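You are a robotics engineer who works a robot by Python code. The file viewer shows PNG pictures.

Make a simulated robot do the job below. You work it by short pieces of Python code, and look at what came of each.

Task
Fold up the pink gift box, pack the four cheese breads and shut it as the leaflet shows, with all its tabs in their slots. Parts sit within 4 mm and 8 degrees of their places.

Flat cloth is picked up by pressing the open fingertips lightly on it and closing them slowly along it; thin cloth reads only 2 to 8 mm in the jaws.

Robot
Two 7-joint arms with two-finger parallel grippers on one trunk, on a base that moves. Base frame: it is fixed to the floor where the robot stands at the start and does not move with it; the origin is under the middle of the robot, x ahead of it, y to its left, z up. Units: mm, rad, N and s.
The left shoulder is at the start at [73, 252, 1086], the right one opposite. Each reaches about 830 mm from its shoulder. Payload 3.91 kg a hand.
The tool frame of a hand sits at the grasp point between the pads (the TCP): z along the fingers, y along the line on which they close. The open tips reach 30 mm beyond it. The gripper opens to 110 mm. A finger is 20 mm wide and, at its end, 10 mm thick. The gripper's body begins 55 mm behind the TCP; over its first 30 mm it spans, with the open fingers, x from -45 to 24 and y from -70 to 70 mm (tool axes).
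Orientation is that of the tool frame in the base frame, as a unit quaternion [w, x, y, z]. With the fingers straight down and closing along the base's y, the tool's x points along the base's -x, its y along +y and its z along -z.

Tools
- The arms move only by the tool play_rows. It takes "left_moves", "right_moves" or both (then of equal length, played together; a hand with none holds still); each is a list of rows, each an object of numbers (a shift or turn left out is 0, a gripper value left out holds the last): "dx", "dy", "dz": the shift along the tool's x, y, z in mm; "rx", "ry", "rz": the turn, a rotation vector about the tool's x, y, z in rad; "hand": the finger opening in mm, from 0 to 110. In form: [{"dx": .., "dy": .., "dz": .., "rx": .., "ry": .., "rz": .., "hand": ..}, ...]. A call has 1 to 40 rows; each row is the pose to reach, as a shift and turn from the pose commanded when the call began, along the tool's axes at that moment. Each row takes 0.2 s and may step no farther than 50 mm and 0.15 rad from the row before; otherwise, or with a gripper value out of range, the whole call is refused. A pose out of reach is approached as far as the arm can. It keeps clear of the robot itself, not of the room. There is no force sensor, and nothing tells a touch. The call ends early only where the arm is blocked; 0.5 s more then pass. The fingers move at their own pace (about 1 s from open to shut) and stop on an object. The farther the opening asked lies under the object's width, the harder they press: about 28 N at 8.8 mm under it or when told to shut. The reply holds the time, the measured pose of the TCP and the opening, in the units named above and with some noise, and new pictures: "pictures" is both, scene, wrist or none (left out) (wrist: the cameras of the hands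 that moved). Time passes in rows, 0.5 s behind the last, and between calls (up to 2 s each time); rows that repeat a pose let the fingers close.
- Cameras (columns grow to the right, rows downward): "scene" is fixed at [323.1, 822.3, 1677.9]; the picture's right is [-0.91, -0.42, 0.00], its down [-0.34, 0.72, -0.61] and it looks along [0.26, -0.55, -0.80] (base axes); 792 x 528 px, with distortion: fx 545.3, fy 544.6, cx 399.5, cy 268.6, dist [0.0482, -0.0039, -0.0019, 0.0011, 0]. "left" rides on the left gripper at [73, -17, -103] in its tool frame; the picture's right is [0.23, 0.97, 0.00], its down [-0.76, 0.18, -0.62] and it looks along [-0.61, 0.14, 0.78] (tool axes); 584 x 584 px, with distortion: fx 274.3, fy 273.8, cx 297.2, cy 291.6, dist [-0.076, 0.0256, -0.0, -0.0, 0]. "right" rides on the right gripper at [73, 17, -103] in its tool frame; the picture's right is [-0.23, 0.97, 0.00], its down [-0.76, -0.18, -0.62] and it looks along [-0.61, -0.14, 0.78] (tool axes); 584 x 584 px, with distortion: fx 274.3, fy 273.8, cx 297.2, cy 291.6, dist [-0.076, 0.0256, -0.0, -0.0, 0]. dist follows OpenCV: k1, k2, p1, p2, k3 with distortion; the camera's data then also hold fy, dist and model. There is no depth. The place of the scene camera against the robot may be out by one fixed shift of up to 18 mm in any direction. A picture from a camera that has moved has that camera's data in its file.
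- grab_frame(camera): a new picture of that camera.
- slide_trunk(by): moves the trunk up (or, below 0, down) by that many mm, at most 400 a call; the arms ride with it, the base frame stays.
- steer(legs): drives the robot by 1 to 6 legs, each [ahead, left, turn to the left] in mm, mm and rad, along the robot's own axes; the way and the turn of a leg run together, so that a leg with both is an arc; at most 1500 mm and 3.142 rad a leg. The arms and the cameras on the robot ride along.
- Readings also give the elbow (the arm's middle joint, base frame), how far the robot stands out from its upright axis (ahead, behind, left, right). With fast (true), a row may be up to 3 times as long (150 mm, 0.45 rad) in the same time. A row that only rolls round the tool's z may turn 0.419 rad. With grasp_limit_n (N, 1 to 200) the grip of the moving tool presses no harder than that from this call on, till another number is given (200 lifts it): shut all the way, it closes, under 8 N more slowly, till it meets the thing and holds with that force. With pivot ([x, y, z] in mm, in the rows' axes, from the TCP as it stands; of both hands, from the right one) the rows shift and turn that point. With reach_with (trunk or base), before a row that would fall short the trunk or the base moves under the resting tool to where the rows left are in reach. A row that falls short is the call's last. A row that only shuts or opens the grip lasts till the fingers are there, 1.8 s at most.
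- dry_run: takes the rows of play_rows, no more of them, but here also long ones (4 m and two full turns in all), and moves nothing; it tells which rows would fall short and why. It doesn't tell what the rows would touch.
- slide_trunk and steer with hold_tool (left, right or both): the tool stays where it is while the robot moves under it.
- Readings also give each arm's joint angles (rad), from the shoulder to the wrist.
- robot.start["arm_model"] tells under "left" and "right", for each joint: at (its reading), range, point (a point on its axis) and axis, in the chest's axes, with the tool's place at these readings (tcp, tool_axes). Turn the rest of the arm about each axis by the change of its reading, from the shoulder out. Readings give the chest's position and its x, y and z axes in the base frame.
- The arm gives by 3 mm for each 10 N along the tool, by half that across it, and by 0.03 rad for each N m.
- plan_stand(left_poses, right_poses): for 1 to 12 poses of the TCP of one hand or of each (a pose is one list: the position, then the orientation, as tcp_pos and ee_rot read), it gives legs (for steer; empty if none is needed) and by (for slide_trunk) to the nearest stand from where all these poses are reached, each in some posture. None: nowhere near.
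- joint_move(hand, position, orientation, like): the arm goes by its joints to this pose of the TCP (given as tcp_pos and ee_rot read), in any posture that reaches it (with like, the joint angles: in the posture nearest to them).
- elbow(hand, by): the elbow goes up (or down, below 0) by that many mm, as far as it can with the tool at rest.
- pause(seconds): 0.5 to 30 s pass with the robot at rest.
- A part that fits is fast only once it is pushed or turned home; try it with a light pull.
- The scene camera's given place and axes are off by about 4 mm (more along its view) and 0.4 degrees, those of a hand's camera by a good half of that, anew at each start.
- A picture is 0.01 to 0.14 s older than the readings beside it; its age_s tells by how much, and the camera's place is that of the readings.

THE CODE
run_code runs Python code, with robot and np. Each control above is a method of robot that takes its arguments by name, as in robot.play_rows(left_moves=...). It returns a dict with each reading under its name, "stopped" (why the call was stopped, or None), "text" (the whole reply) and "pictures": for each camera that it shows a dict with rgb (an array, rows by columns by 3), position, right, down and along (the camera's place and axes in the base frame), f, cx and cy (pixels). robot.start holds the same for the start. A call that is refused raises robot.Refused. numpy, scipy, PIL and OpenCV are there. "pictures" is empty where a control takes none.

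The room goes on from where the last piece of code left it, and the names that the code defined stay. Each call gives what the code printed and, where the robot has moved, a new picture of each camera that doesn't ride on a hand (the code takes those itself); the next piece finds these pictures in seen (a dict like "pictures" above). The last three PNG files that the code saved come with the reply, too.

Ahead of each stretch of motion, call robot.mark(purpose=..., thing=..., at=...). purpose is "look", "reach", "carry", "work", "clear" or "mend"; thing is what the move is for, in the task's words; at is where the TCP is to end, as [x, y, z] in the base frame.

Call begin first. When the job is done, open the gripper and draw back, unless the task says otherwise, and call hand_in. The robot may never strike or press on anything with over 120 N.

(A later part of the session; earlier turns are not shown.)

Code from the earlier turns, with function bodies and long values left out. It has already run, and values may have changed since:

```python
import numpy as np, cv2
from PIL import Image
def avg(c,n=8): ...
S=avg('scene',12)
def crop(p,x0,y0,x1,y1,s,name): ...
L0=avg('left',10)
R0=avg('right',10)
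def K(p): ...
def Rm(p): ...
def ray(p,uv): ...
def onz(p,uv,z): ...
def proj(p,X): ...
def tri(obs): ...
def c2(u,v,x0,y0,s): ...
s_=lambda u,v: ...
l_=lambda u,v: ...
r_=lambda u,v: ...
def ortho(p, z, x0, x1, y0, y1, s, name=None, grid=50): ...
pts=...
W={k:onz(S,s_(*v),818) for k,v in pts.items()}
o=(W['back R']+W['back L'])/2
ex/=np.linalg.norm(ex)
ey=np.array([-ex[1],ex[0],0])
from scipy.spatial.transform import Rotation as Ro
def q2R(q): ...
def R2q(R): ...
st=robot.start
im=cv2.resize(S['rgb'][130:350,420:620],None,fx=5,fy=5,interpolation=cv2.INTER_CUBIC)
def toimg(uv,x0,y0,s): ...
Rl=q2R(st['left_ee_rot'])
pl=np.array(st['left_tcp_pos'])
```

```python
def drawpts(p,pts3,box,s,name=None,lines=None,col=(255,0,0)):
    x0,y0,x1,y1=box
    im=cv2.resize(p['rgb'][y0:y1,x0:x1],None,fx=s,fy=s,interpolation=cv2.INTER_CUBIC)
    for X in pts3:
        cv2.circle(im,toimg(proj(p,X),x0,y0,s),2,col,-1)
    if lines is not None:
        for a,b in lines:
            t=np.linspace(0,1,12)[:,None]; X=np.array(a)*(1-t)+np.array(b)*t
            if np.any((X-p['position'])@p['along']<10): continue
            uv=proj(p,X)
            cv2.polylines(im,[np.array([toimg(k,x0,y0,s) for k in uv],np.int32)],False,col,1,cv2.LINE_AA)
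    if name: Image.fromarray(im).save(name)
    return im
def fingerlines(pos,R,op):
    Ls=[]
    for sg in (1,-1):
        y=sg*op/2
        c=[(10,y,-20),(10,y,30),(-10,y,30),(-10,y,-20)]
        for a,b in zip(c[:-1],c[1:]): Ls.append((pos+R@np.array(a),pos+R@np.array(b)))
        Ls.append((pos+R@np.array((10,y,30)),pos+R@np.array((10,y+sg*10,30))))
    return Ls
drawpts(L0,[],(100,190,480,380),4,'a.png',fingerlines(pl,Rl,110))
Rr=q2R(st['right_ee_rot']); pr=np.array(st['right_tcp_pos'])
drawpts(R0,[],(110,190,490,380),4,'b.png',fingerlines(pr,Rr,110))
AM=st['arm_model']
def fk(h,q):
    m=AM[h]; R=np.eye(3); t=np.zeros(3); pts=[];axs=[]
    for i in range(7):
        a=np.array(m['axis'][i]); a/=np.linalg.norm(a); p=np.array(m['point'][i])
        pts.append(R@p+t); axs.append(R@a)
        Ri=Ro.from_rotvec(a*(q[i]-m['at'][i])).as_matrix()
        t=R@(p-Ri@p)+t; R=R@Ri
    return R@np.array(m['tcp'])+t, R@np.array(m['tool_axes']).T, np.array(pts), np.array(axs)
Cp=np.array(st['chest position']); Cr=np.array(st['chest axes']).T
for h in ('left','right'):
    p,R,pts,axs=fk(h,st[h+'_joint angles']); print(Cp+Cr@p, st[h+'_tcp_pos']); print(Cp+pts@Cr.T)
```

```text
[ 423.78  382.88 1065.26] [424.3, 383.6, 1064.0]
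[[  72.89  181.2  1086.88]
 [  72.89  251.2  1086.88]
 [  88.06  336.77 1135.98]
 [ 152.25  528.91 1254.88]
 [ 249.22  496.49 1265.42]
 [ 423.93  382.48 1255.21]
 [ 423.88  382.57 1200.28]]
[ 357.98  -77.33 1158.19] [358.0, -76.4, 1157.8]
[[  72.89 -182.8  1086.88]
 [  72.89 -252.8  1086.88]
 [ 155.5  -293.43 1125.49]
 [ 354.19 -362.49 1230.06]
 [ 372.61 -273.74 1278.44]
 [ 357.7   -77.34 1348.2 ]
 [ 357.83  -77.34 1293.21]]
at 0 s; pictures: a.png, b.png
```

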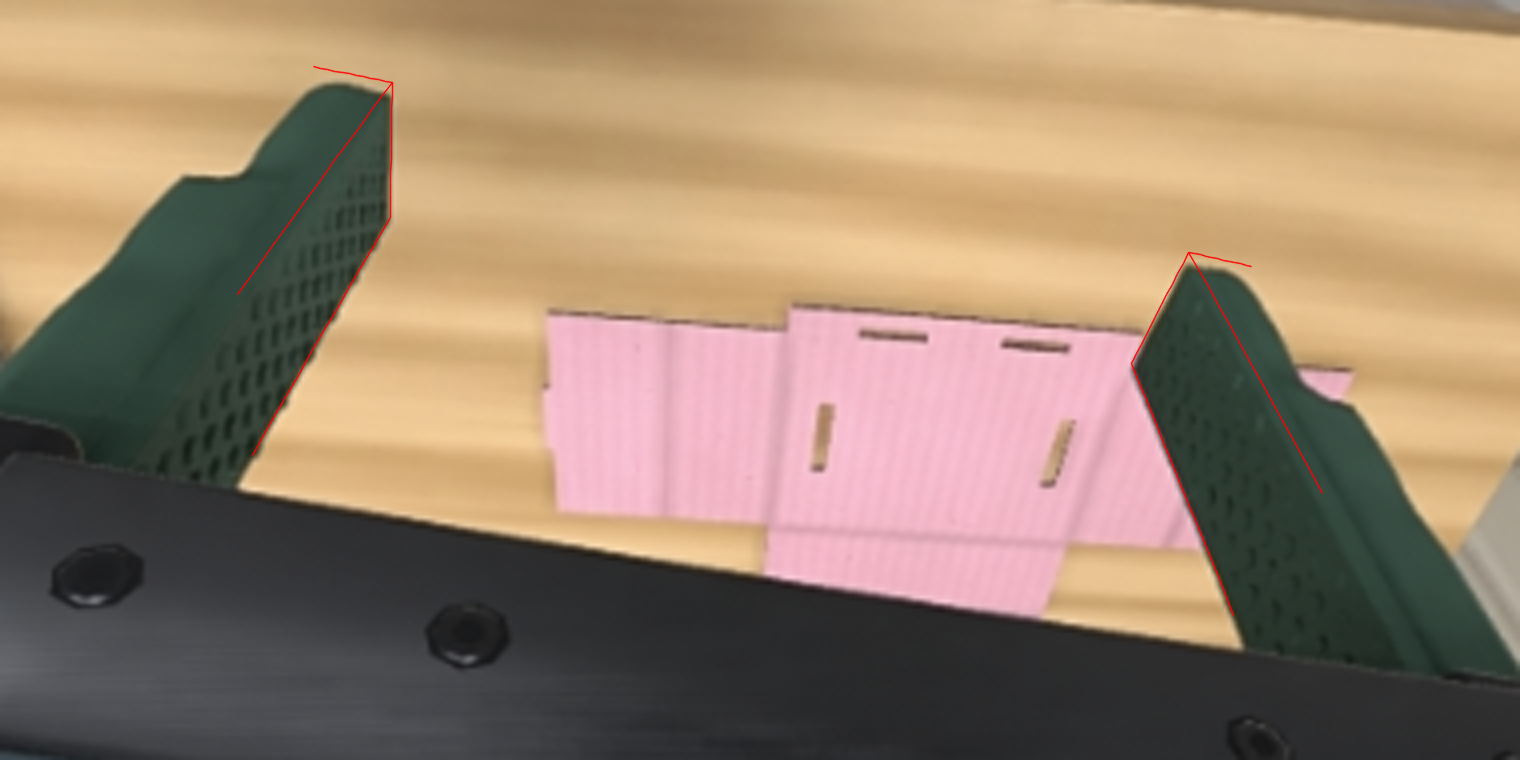

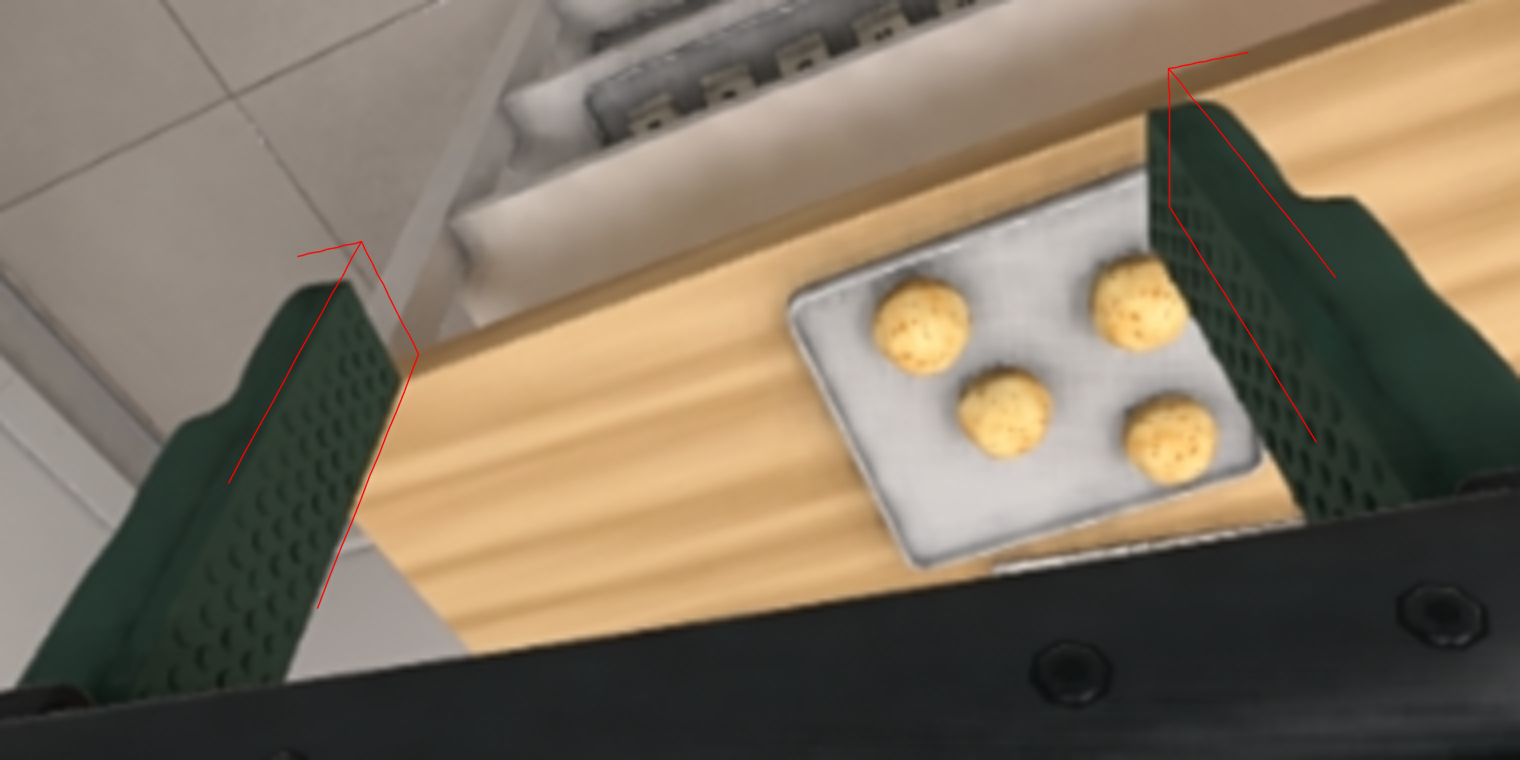

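```python
from scipy.optimize import least_squares
def Rx(a): return Ro.from_rotvec([np.radians(a),0,0]).as_matrix()
def Ry(a): return Ro.from_rotvec([0,np.radians(a),0]).as_matrix()
def Rz(a): return Ro.from_rotvec([0,0,np.radians(a)]).as_matrix()
RD=np.diag([-1.,1,-1])
def side_R(h,lean):
    # closing along u, camera outward; lean>0: hand body leans to its own (outer) side
    s=1 if h=='left' else -1
    return Rx(-s*lean)@Rz(-s*90)@RD
def ik(h,p,R,q0,Cp,Cr,wq=0.02):
    pc=Cr.T@(p-Cp); Rc=Cr.T@R; rg=np.array(AM[h]['range']); mid=rg.mean(1); hw=(rg[:,1]-rg[:,0])/2
    def f(q):
        a,b,_,_=fk(h,q)
        return np.r_[(a-pc)/10,Ro.from_matrix(b@Rc.T).as_rotvec()*30,0.15*((q-mid)/hw)**3,wq*(q-q0)]
    r=least_squares(f,np.clip(q0,rg[:,0]+1e-3,rg[:,1]-1e-3),bounds=(rg[:,0],rg[:,1]))
    a,b,pts,_=fk(h,r.x)
    return r.x,np.linalg.norm(a-pc),np.degrees(np.linalg.norm(Ro.from_matrix(b@Rc.T).as_rotvec())),Cp+pts@Cr.T
print(side_R('left',30))
for D in (450,500):
  print('D',D)
  q=np.array(st['left_joint angles'])
  for nm,tip,R in [('start',(5,175,0),side_R('left',10)),('up',(5,65,60),side_R('left',20)),('hold',(5,66,25),side_R('left',50)),('hook',(5,-82,75),side_R('left',5)),('tuck',(5,-42,10),side_R('left',10)),('lidside',(150,75,0),side_R('left',10)),('lidup',(60,75,130),side_R('left',10))]:
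    p=np.array([D,0,816])+np.array(tip)-R[:,2]*30
    q,e,ea,pts=ik('left',p,R,q,Cp,Cr)
    print(nm,q,round(e,1),round(ea,1),'elbow',pts[3].round(),'wrist',pts[5].round())
print('foot',onz(S,[570,478.],30),onz(S,[575,450.],30),onz(S,[636,500.],30))
print('edge',onz(S,[[405,527.],[440,400.],[509,99.]],816))
```

```text
[[-0.    1.    0.  ]
 [ 0.87  0.   -0.5 ]
 [-0.5  -0.   -0.87]]
D 450
start [-0.71  2.37  1.    2.04  1.71 -1.   -0.42] 0.0 0.0 elbow [ 322.  464. 1153.] wrist [ 455.  213. 1033.]
up [-0.76  2.52  1.23  2.    1.81 -0.98 -0.29] 0.0 0.0 elbow [ 352.  422. 1156.] wrist [ 455.  140. 1083.]
hold [-0.9   2.3   1.07  2.    2.25 -0.46 -0.98] 0.0 0.0 elbow [ 315.  481. 1104.] wrist [455. 235. 982.]
hook [-1.    2.57  1.57  2.06  1.59 -1.24 -0.08] 123.6 14.2 elbow [ 368.  407. 1098.] wrist [ 424.  104. 1100.]
tuck [-1.15  2.57  1.55  2.03  1.45 -1.21 -0.11] 82.5 9.3 elbow [ 366.  407. 1052.] wrist [ 431.  106. 1038.]
lidside [-1.15  2.57  1.57  1.57  1.56 -1.27 -0.58] 49.2 5.7 elbow [ 366.  407. 1054.] wrist [ 558.  166. 1033.]
lidup [-0.86  2.57  1.57  1.78  1.79 -1.44 -0.36] 14.8 1.8 elbow [ 364.  407. 1137.] wrist [ 501.  132. 1160.]
D 500
start [-0.77  2.43  1.06  1.83  1.78 -1.04 -0.56] 0.0 0.0 elbow [ 337.  448. 1142.] wrist [ 505.  213. 1033.]
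up [-0.83  2.57  1.29  1.8   1.86 -1.05 -0.44] 0.0 0.0 elbow [ 363.  408. 1140.] wrist [ 505.  140. 1083.]
hold [-0.97  2.37  1.16  1.8   2.36 -0.57 -1.11] 0.0 0.0 elbow [ 330.  464. 1092.] wrist [505. 235. 982.]
hook [-1.    2.57  1.57  1.96  1.59 -1.23 -0.18] 132.3 15.1 elbow [ 368.  407. 1096.] wrist [ 454.  111. 1098.]
tuck [-1.15  2.57  1.56  1.92  1.47 -1.19 -0.23] 92.5 10.3 elbow [ 366.  407. 1052.] wrist [ 464.  115. 1038.]
lidside [-1.14  2.57  1.57  1.48  1.58 -1.22 -0.68] 73.6 8.4 elbow [ 367.  407. 1055.] wrist [ 580.  185. 1033.]
lidup [-0.88  2.57  1.57  1.65  1.78 -1.42 -0.49] 32.7 3.9 elbow [ 365.  407. 1132.] wrist [ 535.  151. 1158.]
foot [ 79.97 172.3   30.  ] [86.59 85.41 30.  ] [-101.62  151.15   30.  ]
edge [[ 394.18  652.5   816.  ]
 [ 422.62  450.78  816.  ]
 [ 579.83 -387.69  816.  ]]
at 0 s; pictures: none, as the robot has not moved
```

```python
def seq(h):
    s=1 if h=='left' else -1
    return [(nm,(t[0],s*t[1],t[2]),side_R(h,l)) for nm,t,l in [('start',(5,175,0),10),('up',(5,65,60),20),('hold',(5,66,25),50),('hook',(5,-82,75),5),('tuck',(5,-42,10),10),('lidside',(150,75,0),10),('lidup',(60,75,130),10)]]
for h,q0 in (('right',st['right_joint angles']),('left',[2.4,0.6,1.2,1.9,-2.1,-1.5,-1.0]),('left',[2.4,0.6,-1.5,1.9,2.1,-1.5,-1.0])):
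  D=470
  print(h)
  q=np.array(q0)
  for nm,tip,R in seq(h):
    p=np.array([D,0,816])+np.array(tip)-R[:,2]*30
    q,e,ea,pts=ik(h,p,R,q,Cp,Cr)
    print(nm,q,round(e,1),round(ea,1),'elbow',pts[3].round(),'wrist',pts[5].round())
```

```text
right
start [ 1.94  0.83 -1.52  1.96  1.51 -1.38 -0.45] 0.0 0.0 elbow [ 317. -478. 1046.] wrist [ 475. -213. 1033.]
up [ 1.99  0.63 -1.43  1.92  1.6  -1.33 -0.3 ] 0.0 0.0 elbow [ 358. -425. 1056.] wrist [ 475. -140. 1083.]
hold [ 1.43  0.79 -1.03  1.92  1.67 -1.04 -0.7 ] 0.0 0.0 elbow [ 280. -470.  940.] wrist [ 475. -234.  982.]
hook [ 2.18  0.05 -1.58  1.49  1.65 -1.48 -0.13] 0.0 0.0 elbow [ 406. -238. 1109.] wrist [ 475.   63. 1110.]
tuck [ 2.01  0.22 -1.59  1.65  1.5  -1.37 -0.14] 0.0 0.0 elbow [ 403. -296. 1055.] wrist [ 475.    4. 1043.]
lidside [ 1.97  0.31 -1.5   1.17  1.56 -1.41 -0.73] 0.0 0.0 elbow [ 396. -326. 1045.] wrist [ 620. -113. 1033.]
lidup [ 2.23  0.48 -1.51  1.63  1.75 -1.52 -0.41] 0.0 0.0 elbow [ 379. -380. 1126.] wrist [ 530. -113. 1163.]
left
start [ 2.67 -0.4   2.57  2.15 -1.45 -1.03  3.  ] 94.3 15.8 elbow [ 351.  136. 1231.] wrist [410. 329. 998.]
up [ 2.74 -0.4   2.57  2.19 -1.5  -1.31  3.  ] 154.2 21.5 elbow [ 340.  136. 1252.] wrist [ 406.  330. 1021.]
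hold [ 2.49 -0.4   2.57  2.06 -1.39 -1.67  3.  ] 91.1 13.8 elbow [ 372.  136. 1181.] wrist [418. 325. 942.]
hook [ 2.75 -0.4   2.57  2.13 -1.52 -1.32  3.  ] 300.1 35.4 elbow [ 339.  136. 1253.] wrist [ 423.  328. 1027.]
tuck [ 2.56 -0.4   2.57  2.02 -1.43 -1.3   3.  ] 250.8 30.3 elbow [ 365.  136. 1201.] wrist [439. 323. 967.]
lidside [ 2.49 -0.4   2.57  1.74 -1.28 -1.04  3.  ] 153.4 31.4 elbow [ 373.  136. 1179.] wrist [511. 299. 956.]
lidup [ 2.89 -0.4   2.57  2.13 -1.54 -1.18  3.  ] 177.4 29.6 elbow [ 313.  136. 1289.] wrist [ 427.  329. 1076.]
left
start [ 1.94  0.83 -1.53  1.96  1.51 -1.38 -0.45] 0.0 0.0 elbow [ 316.  477. 1047.] wrist [ 475.  213. 1033.]
up [ 1.99  0.63 -1.43  1.92  1.6  -1.33 -0.3 ] 0.0 0.0 elbow [ 357.  424. 1056.] wrist [ 475.  140. 1083.]
hold [ 1.43  0.79 -1.02  1.92  1.68 -1.04 -0.71] 0.0 0.0 elbow [279. 470. 941.] wrist [475. 235. 982.]
hook [ 2.18  0.05 -1.58  1.49  1.65 -1.48 -0.13] 0.0 0.0 elbow [ 406.  238. 1109.] wrist [ 475.  -63. 1110.]
tuck [ 2.01  0.22 -1.59  1.65  1.5  -1.37 -0.14] 0.0 0.0 elbow [ 403.  296. 1055.] wrist [ 475.   -4. 1043.]
lidside [ 1.97  0.31 -1.5   1.17  1.56 -1.41 -0.73] 0.0 0.0 elbow [ 396.  325. 1045.] wrist [ 620.  113. 1033.]
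lidup [ 2.23  0.49 -1.51  1.63  1.75 -1.52 -0.42] 0.0 0.0 elbow [ 379.  380. 1126.] wrist [ 530.  113. 1163.]
at 0 s; pictures: none, as the robot has not moved
```

```python
print(onz(L0,[[513,275.],[583,279.],[496,303.],[470,305.]],0))
print(onz(L0,[[538,205.],[466,325.]],816))
print(onz(L0,[[583,100.],[583,10.],[583,200.]],0))
crop(L0,400,130,584,450,4,'a.png')
```

```text
[[ 879.3  1686.54    0.  ]
 [ 808.19 2101.03    0.  ]
 [1074.91 1728.77    0.  ]
 [1124.34 1582.69    0.  ]]
[[401.55 715.08 816.  ]
 [629.64 755.96 816.  ]]
[[ 155.09 1383.61    0.  ]
 [ -16.21 1177.58    0.  ]
 [ 449.78 1709.64    0.  ]]
at 0 s; pictures: a.png
```

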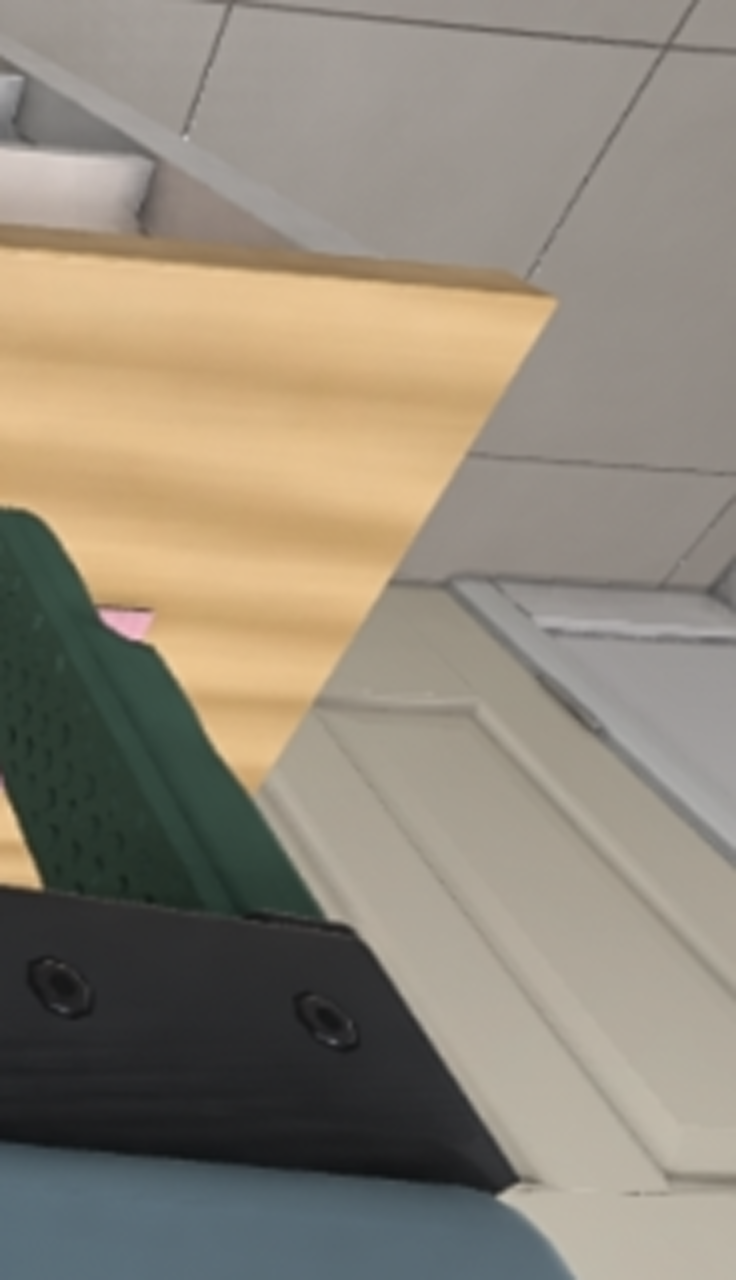

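```python
th=np.radians(8.2); tgt=np.array([615,495.])-470*np.array([np.cos(th),np.sin(th)])
x,y,h0=st['robot x, y, heading']; d=Rz(-np.degrees(h0))[:2,:2]@(tgt-[x,y]); t=th-h0
V=np.array([[np.sin(t),-(1-np.cos(t))],[1-np.cos(t),np.sin(t)]])/t
a,l=np.linalg.solve(V,d); print(tgt,a,l,t)
robot.mark(purpose='reach',thing='pink gift box',at=[515,868,1064])
r=robot.steer(legs=[[float(a),float(l),float(t)]]); print(r['text'])
```

```text
[149.81 427.96] 183.06292549817982 418.8340422681472 0.142116998663535
t: 4.0
left_tcp_pos: [523.3, 864.5, 1063.0]
left_ee_rot: [0.0, -0.069, 0.998, -0.001]
left_opening: 109.9
left_joint angles: [0.237, 2.112, 0.508, 1.944, 2.105, -1.524, 0.578]
left_elbow: [233.4, 971.2, 1253.6]
right_tcp_pos: [521.0, 401.0, 1158.4]
right_ee_rot: [0.0, -0.069, 0.998, -0.001]
right_opening: 110.0
right_joint angles: [2.545, 0.419, -1.213, 1.888, 2.15, -1.911, 1.649]
right_elbow: [557.2, 114.1, 1228.9]
trunk travel left (down, up): [-350.0, 164.0]
robot x, y, heading: [157.0, 423.3, 0.138]
stands out: [476.0, 306.0, 612.0, 428.0]
chest position: [212.0, 433.7, 1095.4]
chest axes: [[0.851, 0.1179, -0.5117], [-0.138, 0.9904, -0.0013], [0.5067, 0.0717, 0.8592]]
at 4 s; pictures: scene
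```

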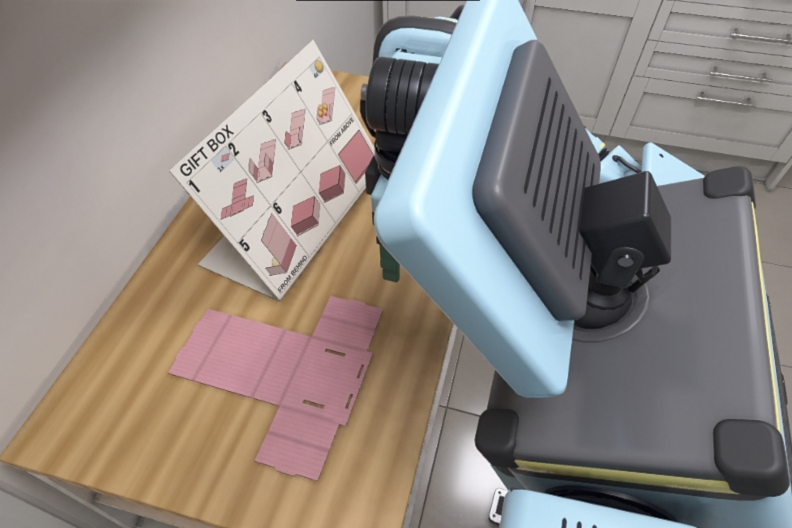

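```python
VIEWS=[]
def snap(c,n=6,tag=''):
    ims=[];ps=[];Rs=[];tp=[];tq=[]
    for i in range(n):
        r=robot.grab_frame(camera=c); p=r['pictures'][c]
        ims.append(p['rgb'].astype(np.float32)); ps.append(p['position']); Rs.append(Rm(p))
    p=dict(p); p['rgb']=np.mean(ims,0).round().astype(np.uint8); p['cam']=c; p['tag']=tag
    p['position']=np.mean(ps,0); U,_,Vt=np.linalg.svd(np.mean(Rs,0)); M=U@Vt; p['right'],p['down'],p['along']=M
    p['pstd']=np.std(ps,0); p['r']={k:v for k,v in r.items() if k!='pictures'}
    return p
L1=snap('left'); R1=snap('right'); S1=snap('scene')
print(R1['pstd'],R1['r'])
Image.fromarray(L1['rgb']).save('a.png'); crop(R1,100,100,584,400,3,'b.png')
last=r
```

```text
[0. 0. 0.] {'stopped': None, 'text': 'taken', 'taken': ''}
at 4 s; pictures: a.png, b.png
```

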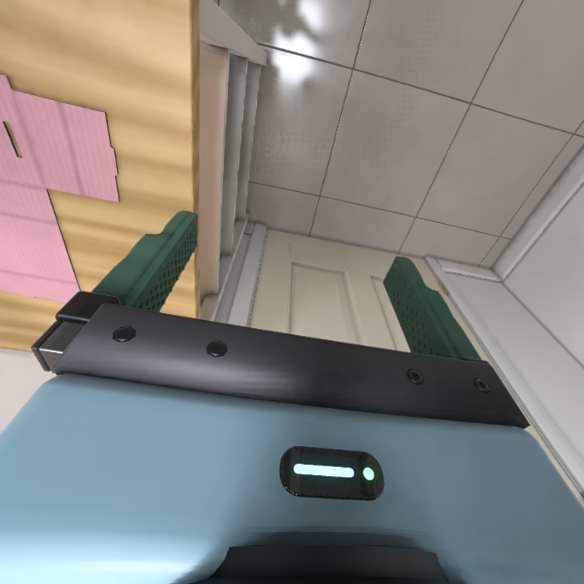

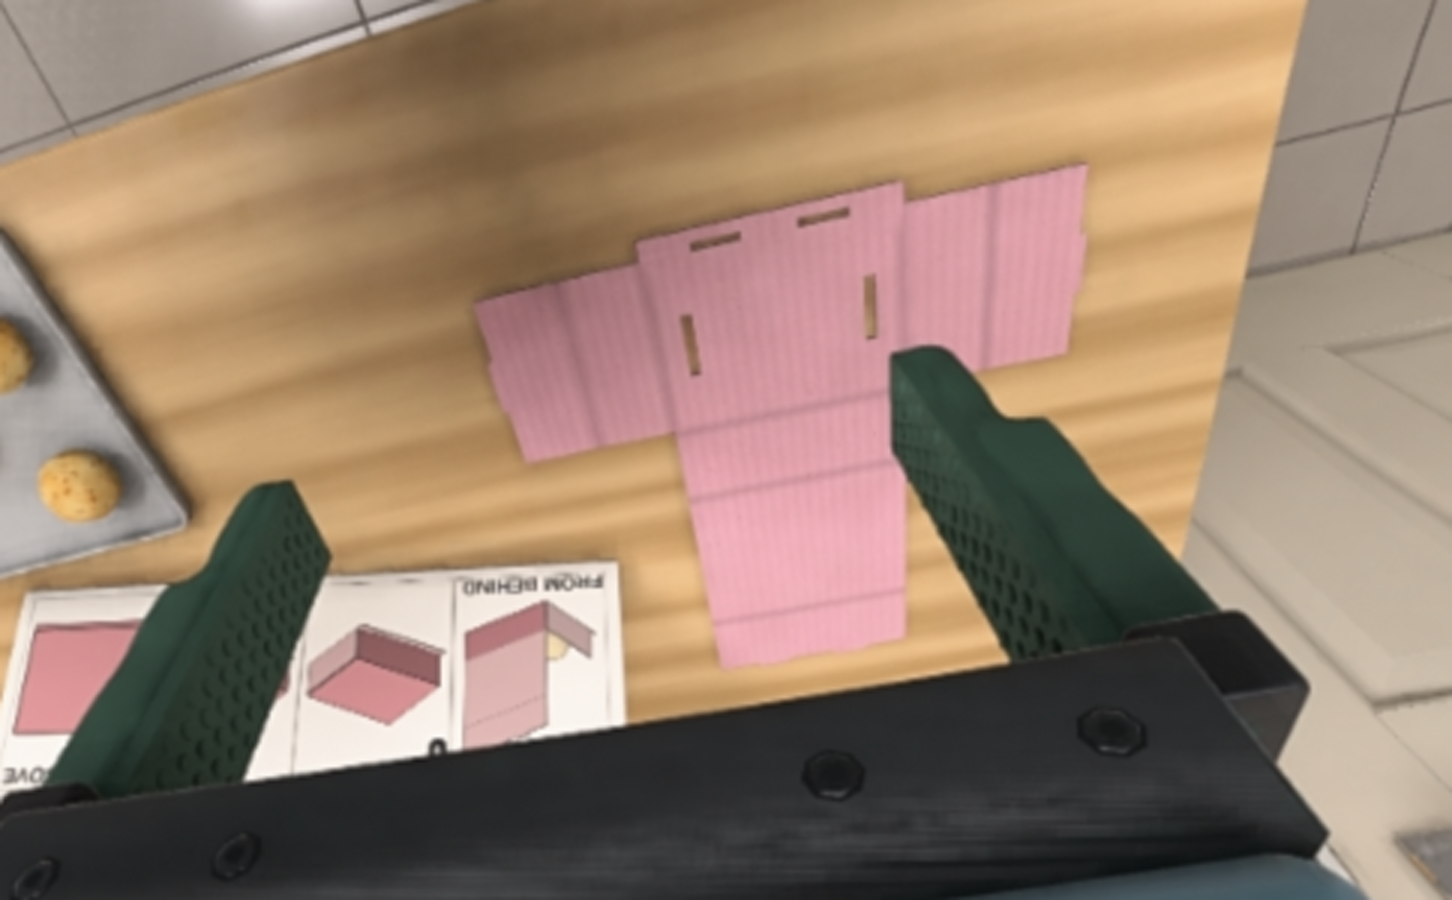

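```python
from scipy.ndimage import map_coordinates, gaussian_filter
for p,c in ((S,'scene'),(L0,'left'),(R0,'right')): p['cam']=c
CAL={c:np.zeros(6) for c in ('scene','left','right')}   # dpos (cam axes, mm), drot (cam axes, rad)
def cor(p,cal=None,extra=None):
    d=np.array((cal or CAL)[p['cam']])
    if extra is not None: d=d+extra
    M=Rm(p); q=dict(p); q['position']=p['position']+d[:3]@M
    M2=Ro.from_rotvec(d[3:]).as_matrix().T@M
    q['right'],q['down'],q['along']=M2; return q
# blank dims; frame: origin at middle of back crease, u to the lid, v to the left
DN=['uf','hw','us0','us1','vt','tab','tu0','tu1','sv0','sv1','su0','su1','fu0','fu1','fv0','fv1','ue','ftab','tv0','tv1','hwl']
DV=dict(zip(DN,[-117,68.5,-105,-1,162,3.5,-69,-38,47.5,53.5,-71,-35,-110,-105.5,15,42,207.5,3.5,17,39,68]))
def blank_edges(D):
    E=[]  # (a,b,normal pointing off the card)
    for s in (1,-1):
        E+=[((D['us0'],s*75),(D['us0'],s*(D['vt']-2)),(-1,0)),((D['us1'],s*75),(D['us1'],s*(D['vt']-2)),(1,0)),
            ((D['us0']+2,s*D['vt']),(D['tu0']-3,s*D['vt']),(0,s)),((D['tu1']+3,s*D['vt']),(D['us1']-2,s*D['vt']),(0,s)),
            ((D['tu0']+3,s*(D['vt']+D['tab'])),(D['tu1']-3,s*(D['vt']+D['tab'])),(0,s)),
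            ((6,s*D['hwl']),(D['ue']-3,s*D['hwl']),(0,s)),((D['uf']+3,s*D['hw']),(D['us0']-4,s*D['hw']),(0,s)),
            ((D['su0']+3,s*D['sv0']),(D['su1']-3,s*D['sv0']),(0,s)),((D['su0']+3,s*D['sv1']),(D['su1']-3,s*D['sv1']),(0,-s)),
            ((D['su0'],s*49.5),(D['su0'],s*51.5),(1,0)),((D['su1'],s*49.5),(D['su1'],s*51.5),(-1,0)),
            ((D['fu0'],s*(D['fv0']+3)),(D['fu0'],s*(D['fv1']-3)),(1,0)),((D['fu1'],s*(D['fv0']+3)),(D['fu1'],s*(D['fv1']-3)),(-1,0)),
            ((D['ue'],s*(D['tv1']+4)),(D['ue'],s*65),(1,0)),((D['ue']+D['ftab'],s*(D['tv0']+3)),(D['ue']+D['ftab'],s*(D['tv1']-3)),(1,0))]
    E+=[((D['uf'],-65),(D['uf'],65),(-1,0)),((D['ue'],-13),(D['ue'],13),(1,0))]
    return E
def b2w(B,uv,dz=0):
    uv=np.atleast_2d(uv); c,s=np.cos(B[2]),np.sin(B[2])
    return np.c_[B[0]+c*uv[:,0]-s*uv[:,1],B[1]+s*uv[:,0]+c*uv[:,1],np.full(len(uv),B[3]+dz)]
B=np.array([673.,504,np.radians(8.2),818.])
# hand-picked corners for a first fit
r1=lambda u,v:c2(u,v,100,100,3)
CP={'Rn':(-105,-162),'Rf':(-1,-162),'Ln':(-105,162),'Lf':(-1,162),'bR':(-117,-68.5),'bL':(-117,68.5),'eR':(207.5,-68),'eL':(207.5,68),'sR':(-53,-50.5),'sL':(-53,50.5)}
OBS=[(S,'Rn',s_(1115,148)),(S,'Rf',s_(853,78)),(S,'Ln',s_(788,1001)),(S,'Lf',s_(474,905)),(S,'bR',s_(1064,366)),(S,'bL',s_(930,730)),(S,'eR',s_(240,143)),(S,'eL',s_(40,465)),
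(L0,'Rn',l_(103,170)),(L0,'Rf',l_(117,466)),(L0,'bR',l_(467,161)),(L0,'Ln',l_(1311,258)),(L0,'sR',l_(514,357)),(L0,'sL',l_(866,380)),
(R0,'Rn',r_(1256,179)),(R0,'Rf',r_(1218,391)),
(R1,'Rn',r1(475,303)),(R1,'Rf',r1(528,463)),(R1,'Ln',r1(1087,164)),(R1,'Lf',r1(1067,353)),(R1,'bR',r1(637,242)),(R1,'bL',r1(903,183)),(R1,'eR',r1(722,668)),(R1,'eL',r1(905,637)),
(L1,'Ln',np.array([105.5,112])),(L1,'Lf',np.array([118,202.])),(L1,'bL',np.array([6,75.]))]
# pad corners in the hand pictures (tool frame: x sign, y)
FOB=[(L0,Rl,pl,(1,-54.95),c2(391,97,100,190,4)),(L0,Rl,pl,(-1,-54.95),c2(391,218,100,190,4)),(L0,Rl,pl,(1,54.95),c2(1186,264,100,190,4)),(L0,Rl,pl,(-1,54.95),c2(1132,365,100,190,4)),
(R0,Rr,pr,(1,-55),c2(349,281,110,190,4)),(R0,Rr,pr,(-1,-55),c2(401,381,110,190,4)),(R0,Rr,pr,(1,55),c2(1149,111,110,190,4)),(R0,Rr,pr,(-1,55),c2(1149,240,110,190,4))]
SIG={'scene':np.r_[[9]*3,[.006]*3],'left':np.r_[[2]*3,[.004]*3],'right':np.r_[[2]*3,[.004]*3]}
def unpack(x): return x[:4],{'scene':x[4:10],'left':x[10:16],'right':x[16:22]},x[22]
def f0(x):
    Bx,cal,fw=unpack(x); res=[]
    for p,k,uv in OBS: res+=list((proj(cor(p,cal),b2w(Bx,CP[k])[0])-uv)/0.6)
    for p,R,t,(sx,y),uv in FOB: res+=list((proj(cor(p,cal),t+R@np.array([sx*fw,y,30]))-uv)/1.0)
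    for c in cal: res+=list(cal[c]/SIG[c])
    return np.array(res)
o=least_squares(f0,np.r_[B,np.zeros(18),9],x_scale='jac'); B,CAL,fw=unpack(o.x)
print(B,np.degrees(B[2]),fw); 
for c in CAL: print(c,CAL[c][:3],np.degrees(CAL[c][3:]))
print(f0(o.x)[:70])
```

```text
[678.66 503.55   0.15 816.12] 8.339265263968057 9.19402405640559
scene [-7.08 -3.58  5.73] [-0.04  0.   -0.03]
left [-0.42 -0.79  0.7 ] [0.12 0.16 0.09]
right [ 2.67 -4.93 -1.28] [-0.13 -0.11 -0.26]
[-0.33 -0.65  0.48  0.57 -0.61  0.72  0.01 -0.28  0.34  0.22  0.15 -0.99 -0.32  0.74  0.27 -0.32 -1.55  0.86 -0.17  0.16 -0.29 -0.64  0.03 -0.03 -0.87 -0.29
  0.11 -0.49  0.13 -1.03 -0.58 -0.68 -0.87  0.48 -0.87 -0.18  0.97  0.67  0.53  0.62 -0.5  -0.08 -0.81 -0.9   0.61  0.94  0.16  1.36  0.74  0.91  4.11  0.26
 -1.14 -0.72 -0.3  -0.39 -0.81  0.51  0.17 -0.19  0.34  0.06  0.34 -0.74  0.69 -0.5  -0.13  0.71  0.28 -0.73]
at 4 s; pictures: none, as the robot has not moved
```

```python
from scipy.spatial.transform import Slerp
from scipy.interpolate import PchipInterpolator
ZT=813.5   # table top (first guess)
BX=np.array([B[0],B[1],B[2]])
def bR(): return Rz(np.degrees(BX[2]))
def bw(p): return np.array([BX[0],BX[1],ZT])+np.array(p,float)@bR().T
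def wb(p): return (np.array(p,float)-np.array([BX[0],BX[1],ZT]))@bR()
def TP(tip,Rb,off=(0,0,30)):
    R=bR()@Rb; return bw(tip)-R@np.array(off,float),R
CMD={h:(np.array(last[h+'_tcp_pos'],float),q2R(last[h+'_ee_rot'])) for h in ('left','right')}
last=robot.start if False else last
```

```text
at 4 s; pictures: none, as the robot has not moved
```

```python
LOG=[]
def sync(h,r=None):
    r=r or last; CMD[h]=(np.array(r[h+'_tcp_pos'],float),q2R(r[h+'_ee_rot']))
def rows_of(h,poses):
    p0,R0_=CMD[h]; out=[]
    for p,R,g in poses:
        d=R0_.T@(p-p0); rv=Ro.from_matrix(R0_.T@R).as_rotvec()
        row=dict(dx=d[0],dy=d[1],dz=d[2],rx=rv[0],ry=rv[1],rz=rv[2])
        if g is not None: row['hand']=g
        out.append({k:round(float(v),4) for k,v in row.items()})
    return out
def tipof(h,r=None):
    r=r or last; R=q2R(r[h+'_ee_rot']); return wb(np.array(r[h+'_tcp_pos'])+R[:,2]*30)
def report(r=None):
    r=r or last
    print('t',r['t'],'stopped',r['stopped'])
    for h in ('left','right'):
        R=q2R(r[h+'_ee_rot']); e=(np.array(r[h+'_tcp_pos'])-CMD[h][0])@bR()
        print(h,'tip',tipof(h,r),'err',e,'rot err',np.degrees(Ro.from_matrix(R@CMD[h][1].T).as_rotvec()@bR()),'open',r[h+'_opening'],'q',r[h+'_joint angles'])
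def play(left=None,right=None,dry=False,**kw):
    global last
    P_={h:v for h,v in (('left',left),('right',right)) if v is not None}
    n=max(len(v) for v in P_.values())
    P_={h:list(v)+[v[-1]]*(n-len(v)) for h,v in P_.items()}
    if dry:
        r=robot.dry_run(**{h+'_moves':rows_of(h,v[:40]) for h,v in P_.items()}); print(r['text']); return r
    for i in range(0,n,40):
        r=robot.play_rows(**{h+'_moves':rows_of(h,v[i:i+40]) for h,v in P_.items()},**kw)
        last=r; LOG.append({k:v for k,v in r.items() if k!='pictures'})
        for h,v in P_.items(): CMD[h]=v[i:i+40][-1][:2]
        if r['stopped']:
            print('STOPPED',r['text']); report(); 
            for h in P_: sync(h)
            return r
    report(); return r
def path(h,keys,start=None,g0=None):
    """keys: (n_rows,(p,R),hand). Smooth path through the keys from the commanded pose."""
    p0,R0_=start or CMD[h]; T=[0];Ps=[p0];Rs=[R0_];G=[last[h+'_opening'] if g0 is None else g0]
    for n,(p,R),g in keys: T.append(T[-1]+n);Ps.append(p);Rs.append(R);G.append(G[-1] if g is None else g)
    T=np.array(T,float); Rs_=Ro.from_matrix(np.array(Rs))
    tips=np.array([p+R[:,2]*30 for p,R in zip(Ps,Rs)])@bR()
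    f=PchipInterpolator(T,tips); sl=Slerp(T,Rs_); out=[]
    for t in range(1,int(T[-1])+1):
        R=sl(t).as_matrix(); k=np.searchsorted(T,t)-1
        out.append((f(t)@bR().T-R[:,2]*30,R,keys[k][2]))
    return out
def ease(h,pose,n,g=None,start=None):
    p0,R0_=start or CMD[h]; sl=Slerp([0,1],Ro.from_matrix([R0_,pose[1]])); out=[]
    for i in range(1,n+1):
        t=i/n; s=.5*t+.5*t*t*(3-2*t)
        out.append((p0+(pose[0]-p0)*s,sl(s).as_matrix(),g))
    return out
UC=-53.
pl_=TP((UC,153,45),side_R('left',5)); pr_=TP((UC,-153,45),side_R('right',5))
rr=ease('right',pr_,15)
play(right=rr,dry=True)
Cp=np.array(last['chest position']); Cr=np.array(last['chest axes']).T
ql,e,ea,pts=ik('left',pl_[0],pl_[1],np.array([1.94,0.83,-1.53,1.96,1.51,-1.38,-0.45]),Cp,Cr); print(ql,e,ea)
q0=np.array(last['left_joint angles'])
for t in np.linspace(0,1,7):
    a,b,pts,_=fk('left',q0+(ql-q0)*t); print(wb(Cp+Cr@a+Cr@b[:,2]*30),wb(Cp+Cr@pts[3]),(bR().T@Cr@b)[:,2])
```

```text
every row is in reach
[ 2.1   0.74 -1.58  1.96  1.59 -1.48 -0.35] 0.0018271840981229166 0.00040735090585153826
[-101.15  379.59  219.34] [-371.45  527.76  438.93] [-0.  0. -1.]
[-119.84  440.89  182.  ] [-422.1   565.53  378.1 ] [ 0.05 -0.13 -0.99]
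[-121.2   439.16  122.74] [-429.56  582.37  301.37] [ 0.06 -0.28 -0.96]
[-101.13  381.52   72.07] [-392.44  577.03  235.17] [ 0.02 -0.39 -0.92]
[-76.46 292.81  47.02] [-323.93  550.81  202.24] [-0.04 -0.42 -0.91]
[-62.07 206.5   42.2 ] [-246.83  507.16  214.22] [-0.07 -0.31 -0.95]
[-53.03 152.99  45.01] [-185.58  450.87  268.75] [-0.   -0.09 -1.  ]
at 4 s; pictures: scene
```

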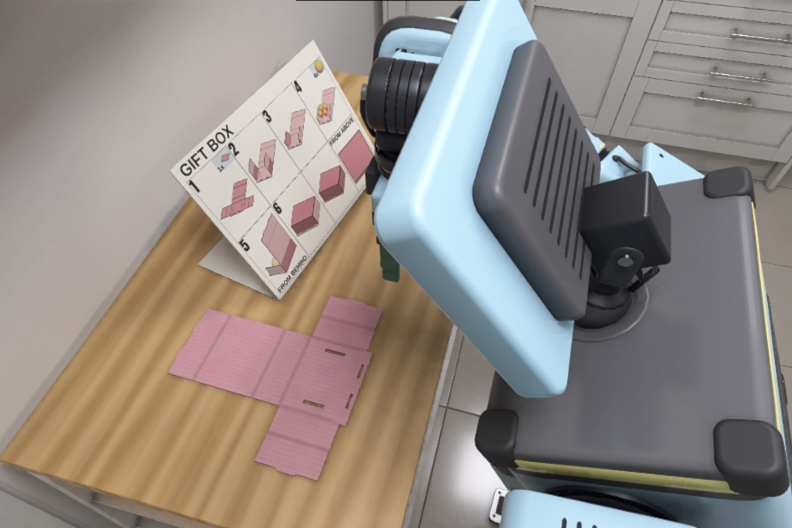

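```python
pl_=TP((UC,153,85),side_R('left',5)); pr_=TP((UC,-153,85),side_R('right',5))
ql,e,ea,pts=ik('left',pl_[0],pl_[1],ql,Cp,Cr)
robot.mark(purpose='reach',thing='left side flap of the gift box',at=pl_[0].tolist())
last=robot.joint_move(hand='left',position=pl_[0].tolist(),orientation=R2q(pl_[1]),like=ql.tolist()); CMD['left']=pl_
report()
robot.mark(purpose='reach',thing='right side flap of the gift box',at=pr_[0].tolist())
play(right=ease('right',pr_,14))
L2=snap('left'); R2=snap('right'); st2=last
crop(L2,0,0,584,400,2,'a.png'); crop(R2,0,0,584,400,2,'b.png')
print(last['text'])
```

```text
t 9.2 stopped None
left tip [-53.39 151.94  84.91] err [-0.42 -1.08 -0.09] rot err [ 0.04 -0.04  0.02] open 109.9 q [2.173, 0.74, -1.527, 1.95, 1.672, -1.552, -0.349]
right tip [-172.55  -81.48  313.2 ] err [-1.74 -2.88 -1.7 ] rot err [ 0.11 -0.12  0.  ] open 110.0 q [2.56, 0.414, -1.204, 1.876, 2.159, -1.922, 1.649]
t 12.5 stopped None
left tip [-53.38 152.04  84.81] err [-0.4  -0.98 -0.19] rot err [ 0.04 -0.04  0.02] open 109.9 q [2.18, 0.74, -1.522, 1.951, 1.677, -1.557, -0.347]
right tip [ -55.26 -153.92   83.92] err [-2.16 -0.99 -1.09] rot err [0.13 0.19 0.03] open 110.0 q [2.124, 0.71, -1.457, 1.939, 1.649, -1.595, -0.344]
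t: 12.5
left_tcp_pos: [603.4, 648.8, 928.2]
left_ee_rot: [0.033, 0.653, 0.756, -0.028]
left_opening: 109.9
left_joint angles: [2.18, 0.74, -1.522, 1.951, 1.677, -1.557, -0.347]
left_elbow: [429.3, 920.1, 1094.4]
right_tcp_pos: [646.8, 340.6, 927.3]
right_ee_rot: [-0.028, 0.756, -0.653, -0.035]
right_opening: 110.0
right_joint angles: [2.124, 0.71, -1.457, 1.939, 1.649, -1.595, -0.344]
right_elbow: [558.5, 30.0, 1081.1]
right joints allow a turn about the tool's z of: [3.316, -2.618]
trunk travel left (down, up): [-344.0, 171.0]
robot x, y, heading: [156.8, 423.0, 0.138]
stands out: [546.0, 308.0, 519.0, 512.0]
chest position: [211.9, 432.7, 1088.4]
chest axes: [[0.8459, 0.1177, -0.5202], [-0.1379, 0.9904, -0.0001], [0.5152, 0.0718, 0.8541]]
at 13 s; pictures: scene, a.png, b.png
```

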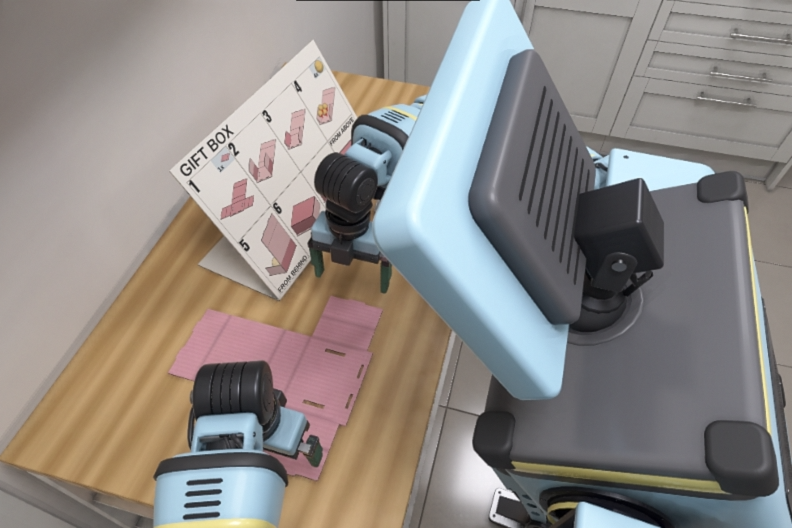

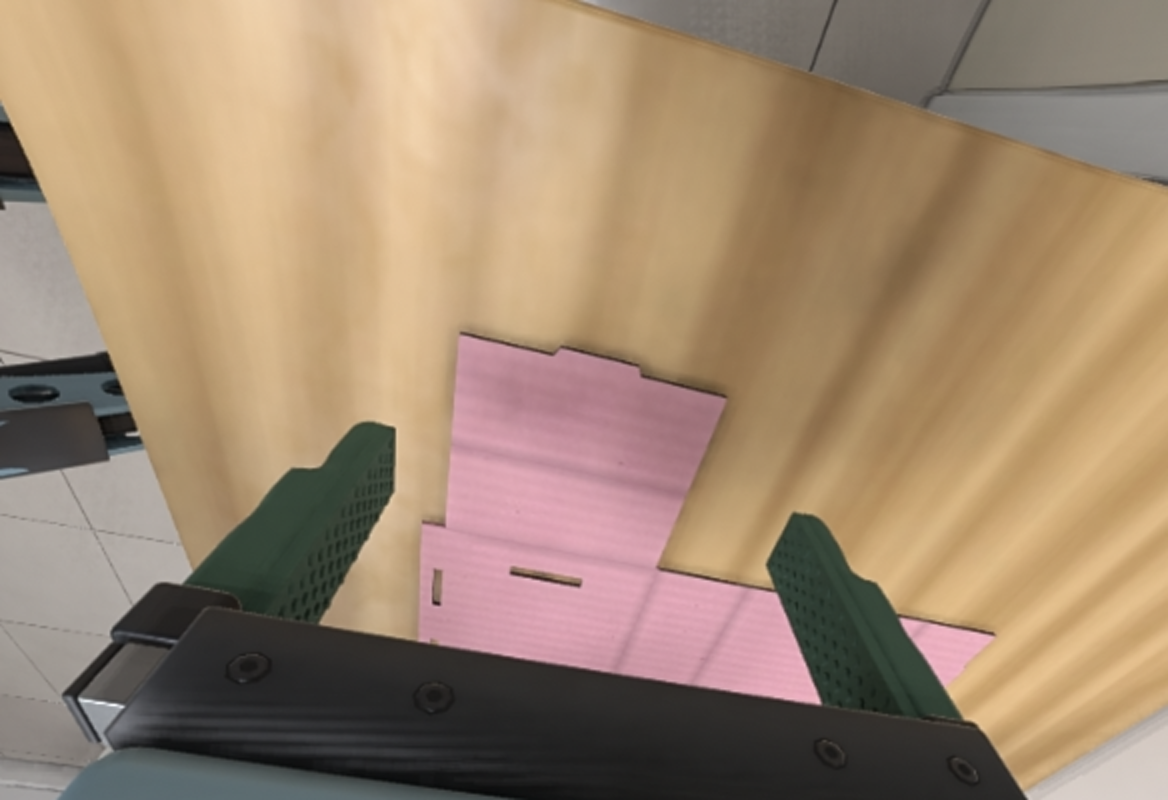

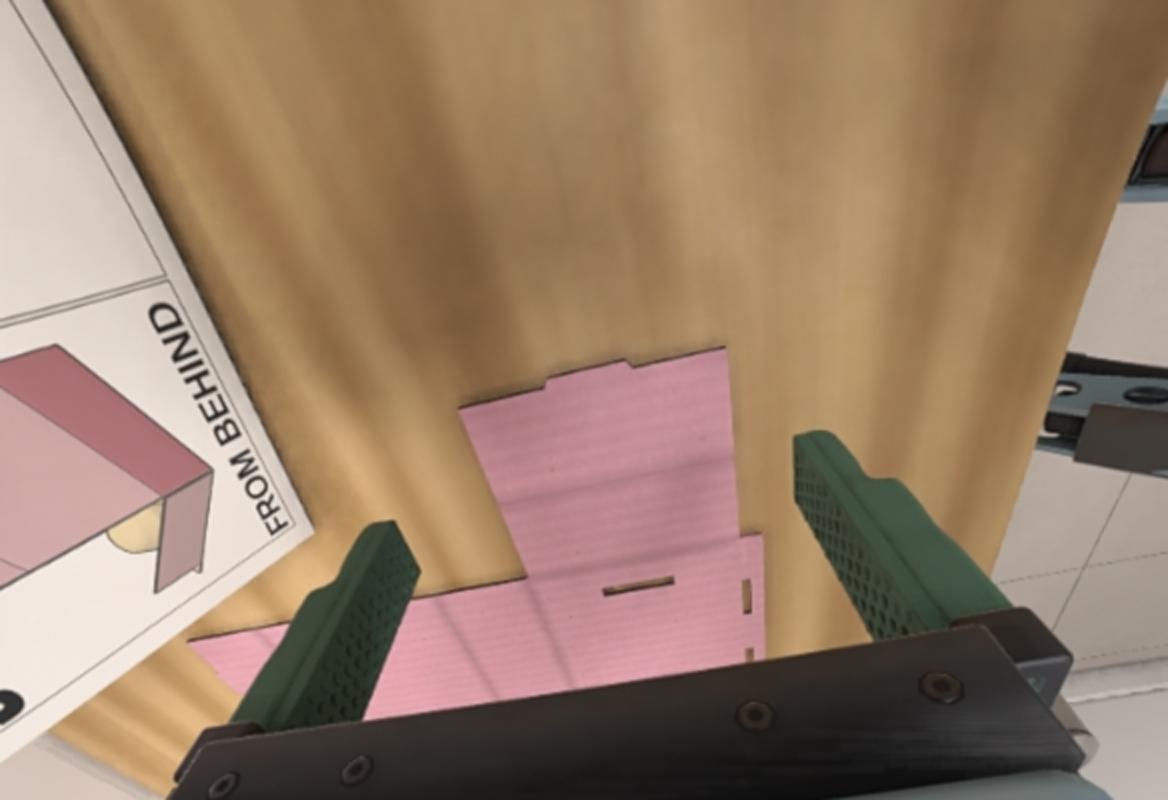

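```python
def pinkmask(im):
    f=im.astype(float); return (f[...,0]>110)&(f[...,2]>f[...,1]+4)&(f[...,0]>f[...,1]+25)
def woodmask(im):
    f=im.astype(float); return (f[...,0]>f[...,2]+25)&(f[...,1]>f[...,2]+8)
def detect(p,D,Bx,extra=None,rng=2.5):
    q=cor(p,None,extra); im=p['rgb']; bl=im[...,2].astype(float); pk=pinkmask(im); wd=woodmask(im); out=[]
    H,W_=bl.shape
    for ei,(a,b,n) in enumerate(blank_edges(D)):
        a=np.array(a,float);b=np.array(b,float); L=np.linalg.norm(proj(q,b2w(Bx,a)[0])-proj(q,b2w(Bx,b)[0]))
        if not np.isfinite(L) or L>2000: continue
        for t in np.linspace(0,1,max(2,int(L/4))):
            X=a+(b-a)*t; Xw=b2w(Bx,X)[0]
            dd=(Xw-q['position']); 
            if dd@q['along']/np.linalg.norm(dd)<0.55: continue
            u0=proj(q,Xw); tt=proj(q,b2w(Bx,X+(b-a)/np.linalg.norm(b-a)*.5)[0])-u0; tt/=np.linalg.norm(tt)
            nn=np.array([-tt[1],tt[0]]); 
            if nn@(proj(q,b2w(Bx,X+np.array(n)*.5)[0])-u0)<0: nn=-nn
            if not(8<u0[0]<W_-8 and 8<u0[1]<H-8): continue
            s=np.arange(-rng-1,rng+1.01,.125); P_=u0+s[:,None]*nn
            v=np.mean([map_coordinates(bl,[P_[:,1]+k*tt[1],P_[:,0]+k*tt[0]],order=1) for k in (-1,0,1)],0)
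            g=v[:-8]-v[8:]; sm=s[4:-4]; i=np.argmax(g)
            if g[i]<15 or i<2 or i>len(g)-3: continue
            w=np.clip(g-g[i]*.6,0,None)*(abs(sm-sm[i])<1.2); s0=(w*sm).sum()/w.sum(); e=u0+s0*nn
            i1=np.round(e-2.2*nn).astype(int); ok=False
            for k in (1.5,2.5,3.5):
                i2=np.round(e+k*nn).astype(int); ok|=wd[i2[1],i2[0]]
            if pk[i1[1],i1[0]] and ok: out.append((ei,t,e,nn))
    return out
VW=[S,L0,R0,L1,R1,L2,R2]; EX=np.zeros((len(VW),6))
def fit_all(it=2):
    global B,CAL,DV,EX,fw
    for _ in range(it):
        det=[detect(p,DV,B,EX[i]) for i,p in enumerate(VW)]
        dv0=np.array([DV[k] for k in DN])
        arr=[(np.array([d[0] for d in dd]),np.array([d[1] for d in dd]),np.array([d[2] for d in dd]),np.array([d[3] for d in dd])) for dd in det]
        def f(x):
            Bx,cal,fw_=unpack(x); D=dict(zip(DN,x[23:23+len(DN)])); ex=x[23+len(DN):-3].reshape(-1,6); bias=dict(zip(('scene','left','right'),x[-3:])); E=blank_edges(D); Ea=np.array([e[0] for e in E],float); Eb=np.array([e[1] for e in E],float); res=[]
            for i,p in enumerate(VW):
                ei,t,e,nn=arr[i]
                if len(ei)==0: continue
                X=Ea[ei]+(Eb[ei]-Ea[ei])*t[:,None]
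                res.append((((proj(cor(p,cal,ex[i]),b2w(Bx,X))-e)*nn).sum(1)-bias[p['cam']])/0.6)
            for p,R,t,(sx,y),uv in FOB: res.append((proj(cor(p,cal),t+R@np.array([sx*fw_,y,30]))-uv)/1.0)
            for c in cal: res.append(cal[c]/SIG[c])
            res.append((ex/np.r_[[.4]*3,[.001]*3]).ravel()); res.append((x[23:23+len(DN)]-dv0)/3); res.append([(D['us1']+1)/.5]); res.append(x[-3:]/.3)
            return np.concatenate(res)
        x0=np.r_[B,CAL['scene'],CAL['left'],CAL['right'],fw,dv0,EX.ravel(),0,0,0]
        o=least_squares(f,x0,x_scale='jac',loss='soft_l1'); x=o.x
        B,CAL,fw=unpack(x); DV=dict(zip(DN,x[23:23+len(DN)])); EX=x[23+len(DN):-3].reshape(-1,6)
    print([len(d) for d in det],'rms',np.sqrt(np.mean(o.fun**2)),'bias',x[-3:])
    print(B,np.degrees(B[2]),fw); print({k:round(v,2) for k,v in DV.items()})
    for c in CAL: print(c,CAL[c][:3],np.degrees(CAL[c][3:]))
    print(np.c_[EX[:,:3],np.degrees(EX[:,3:])])
fit_all(3)
def outline(): return [(b2w(B,a)[0],b2w(B,b)[0]) for a,b,n in blank_edges(DV)]
drawpts(cor(L2,None,EX[5]),[],(190,150,400,330),6,'a.png',outline(),(0,0,255));
drawpts(cor(R2,None,EX[6]),[],(200,160,410,340),6,'b.png',outline(),(0,0,255));
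```

```text
[175, 89, 37, 94, 140, 135, 134] rms 0.31483418704766186 bias [0.19 0.17 0.14]
[676.92 502.71   0.14 819.86] 8.119390135836323 9.263134447869774
{'uf': np.float64(-116.22), 'hw': np.float64(69.23), 'us0': np.float64(-105.09), 'us1': np.float64(-1.0), 'vt': np.float64(160.75), 'tab': np.float64(3.48), 'tu0': np.float64(-69.0), 'tu1': np.float64(-38.0), 'sv0': np.float64(46.93), 'sv1': np.float64(52.67), 'su0': np.float64(-71.15), 'su1': np.float64(-34.7), 'fu0': np.float64(-109.29), 'fu1': np.float64(-104.97), 'fv0': np.float64(15.0), 'fv1': np.float64(42.0), 'ue': np.float64(205.02), 'ftab': np.float64(2.68), 'tv0': np.float64(17.07), 'tv1': np.float64(38.95), 'hwl': np.float64(68.09)}
scene [-9.63 -2.66 11.06] [-0.02  0.24  0.12]
left [-0.61 -0.75 -0.62] [0.11 0.16 0.02]
right [ 1.8  -4.73 -1.32] [ 0.    0.07 -0.03]
[[-0.01 -0.01  0.01 -0.    0.01  0.  ]
 [ 0.07  0.16  0.1  -0.03  0.02  0.01]
 [ 0.14 -0.3  -0.16  0.1   0.07 -0.06]
 [-0.16 -0.03 -0.37  0.03 -0.01 -0.04]
 [-0.42  0.25 -0.07 -0.07 -0.06  0.03]
 [-0.2  -0.94 -0.03  0.02 -0.02  0.03]
 [-1.24 -0.05  0.12 -0.   -0.05  0.01]]
at 13 s; pictures: a.png, b.png
```

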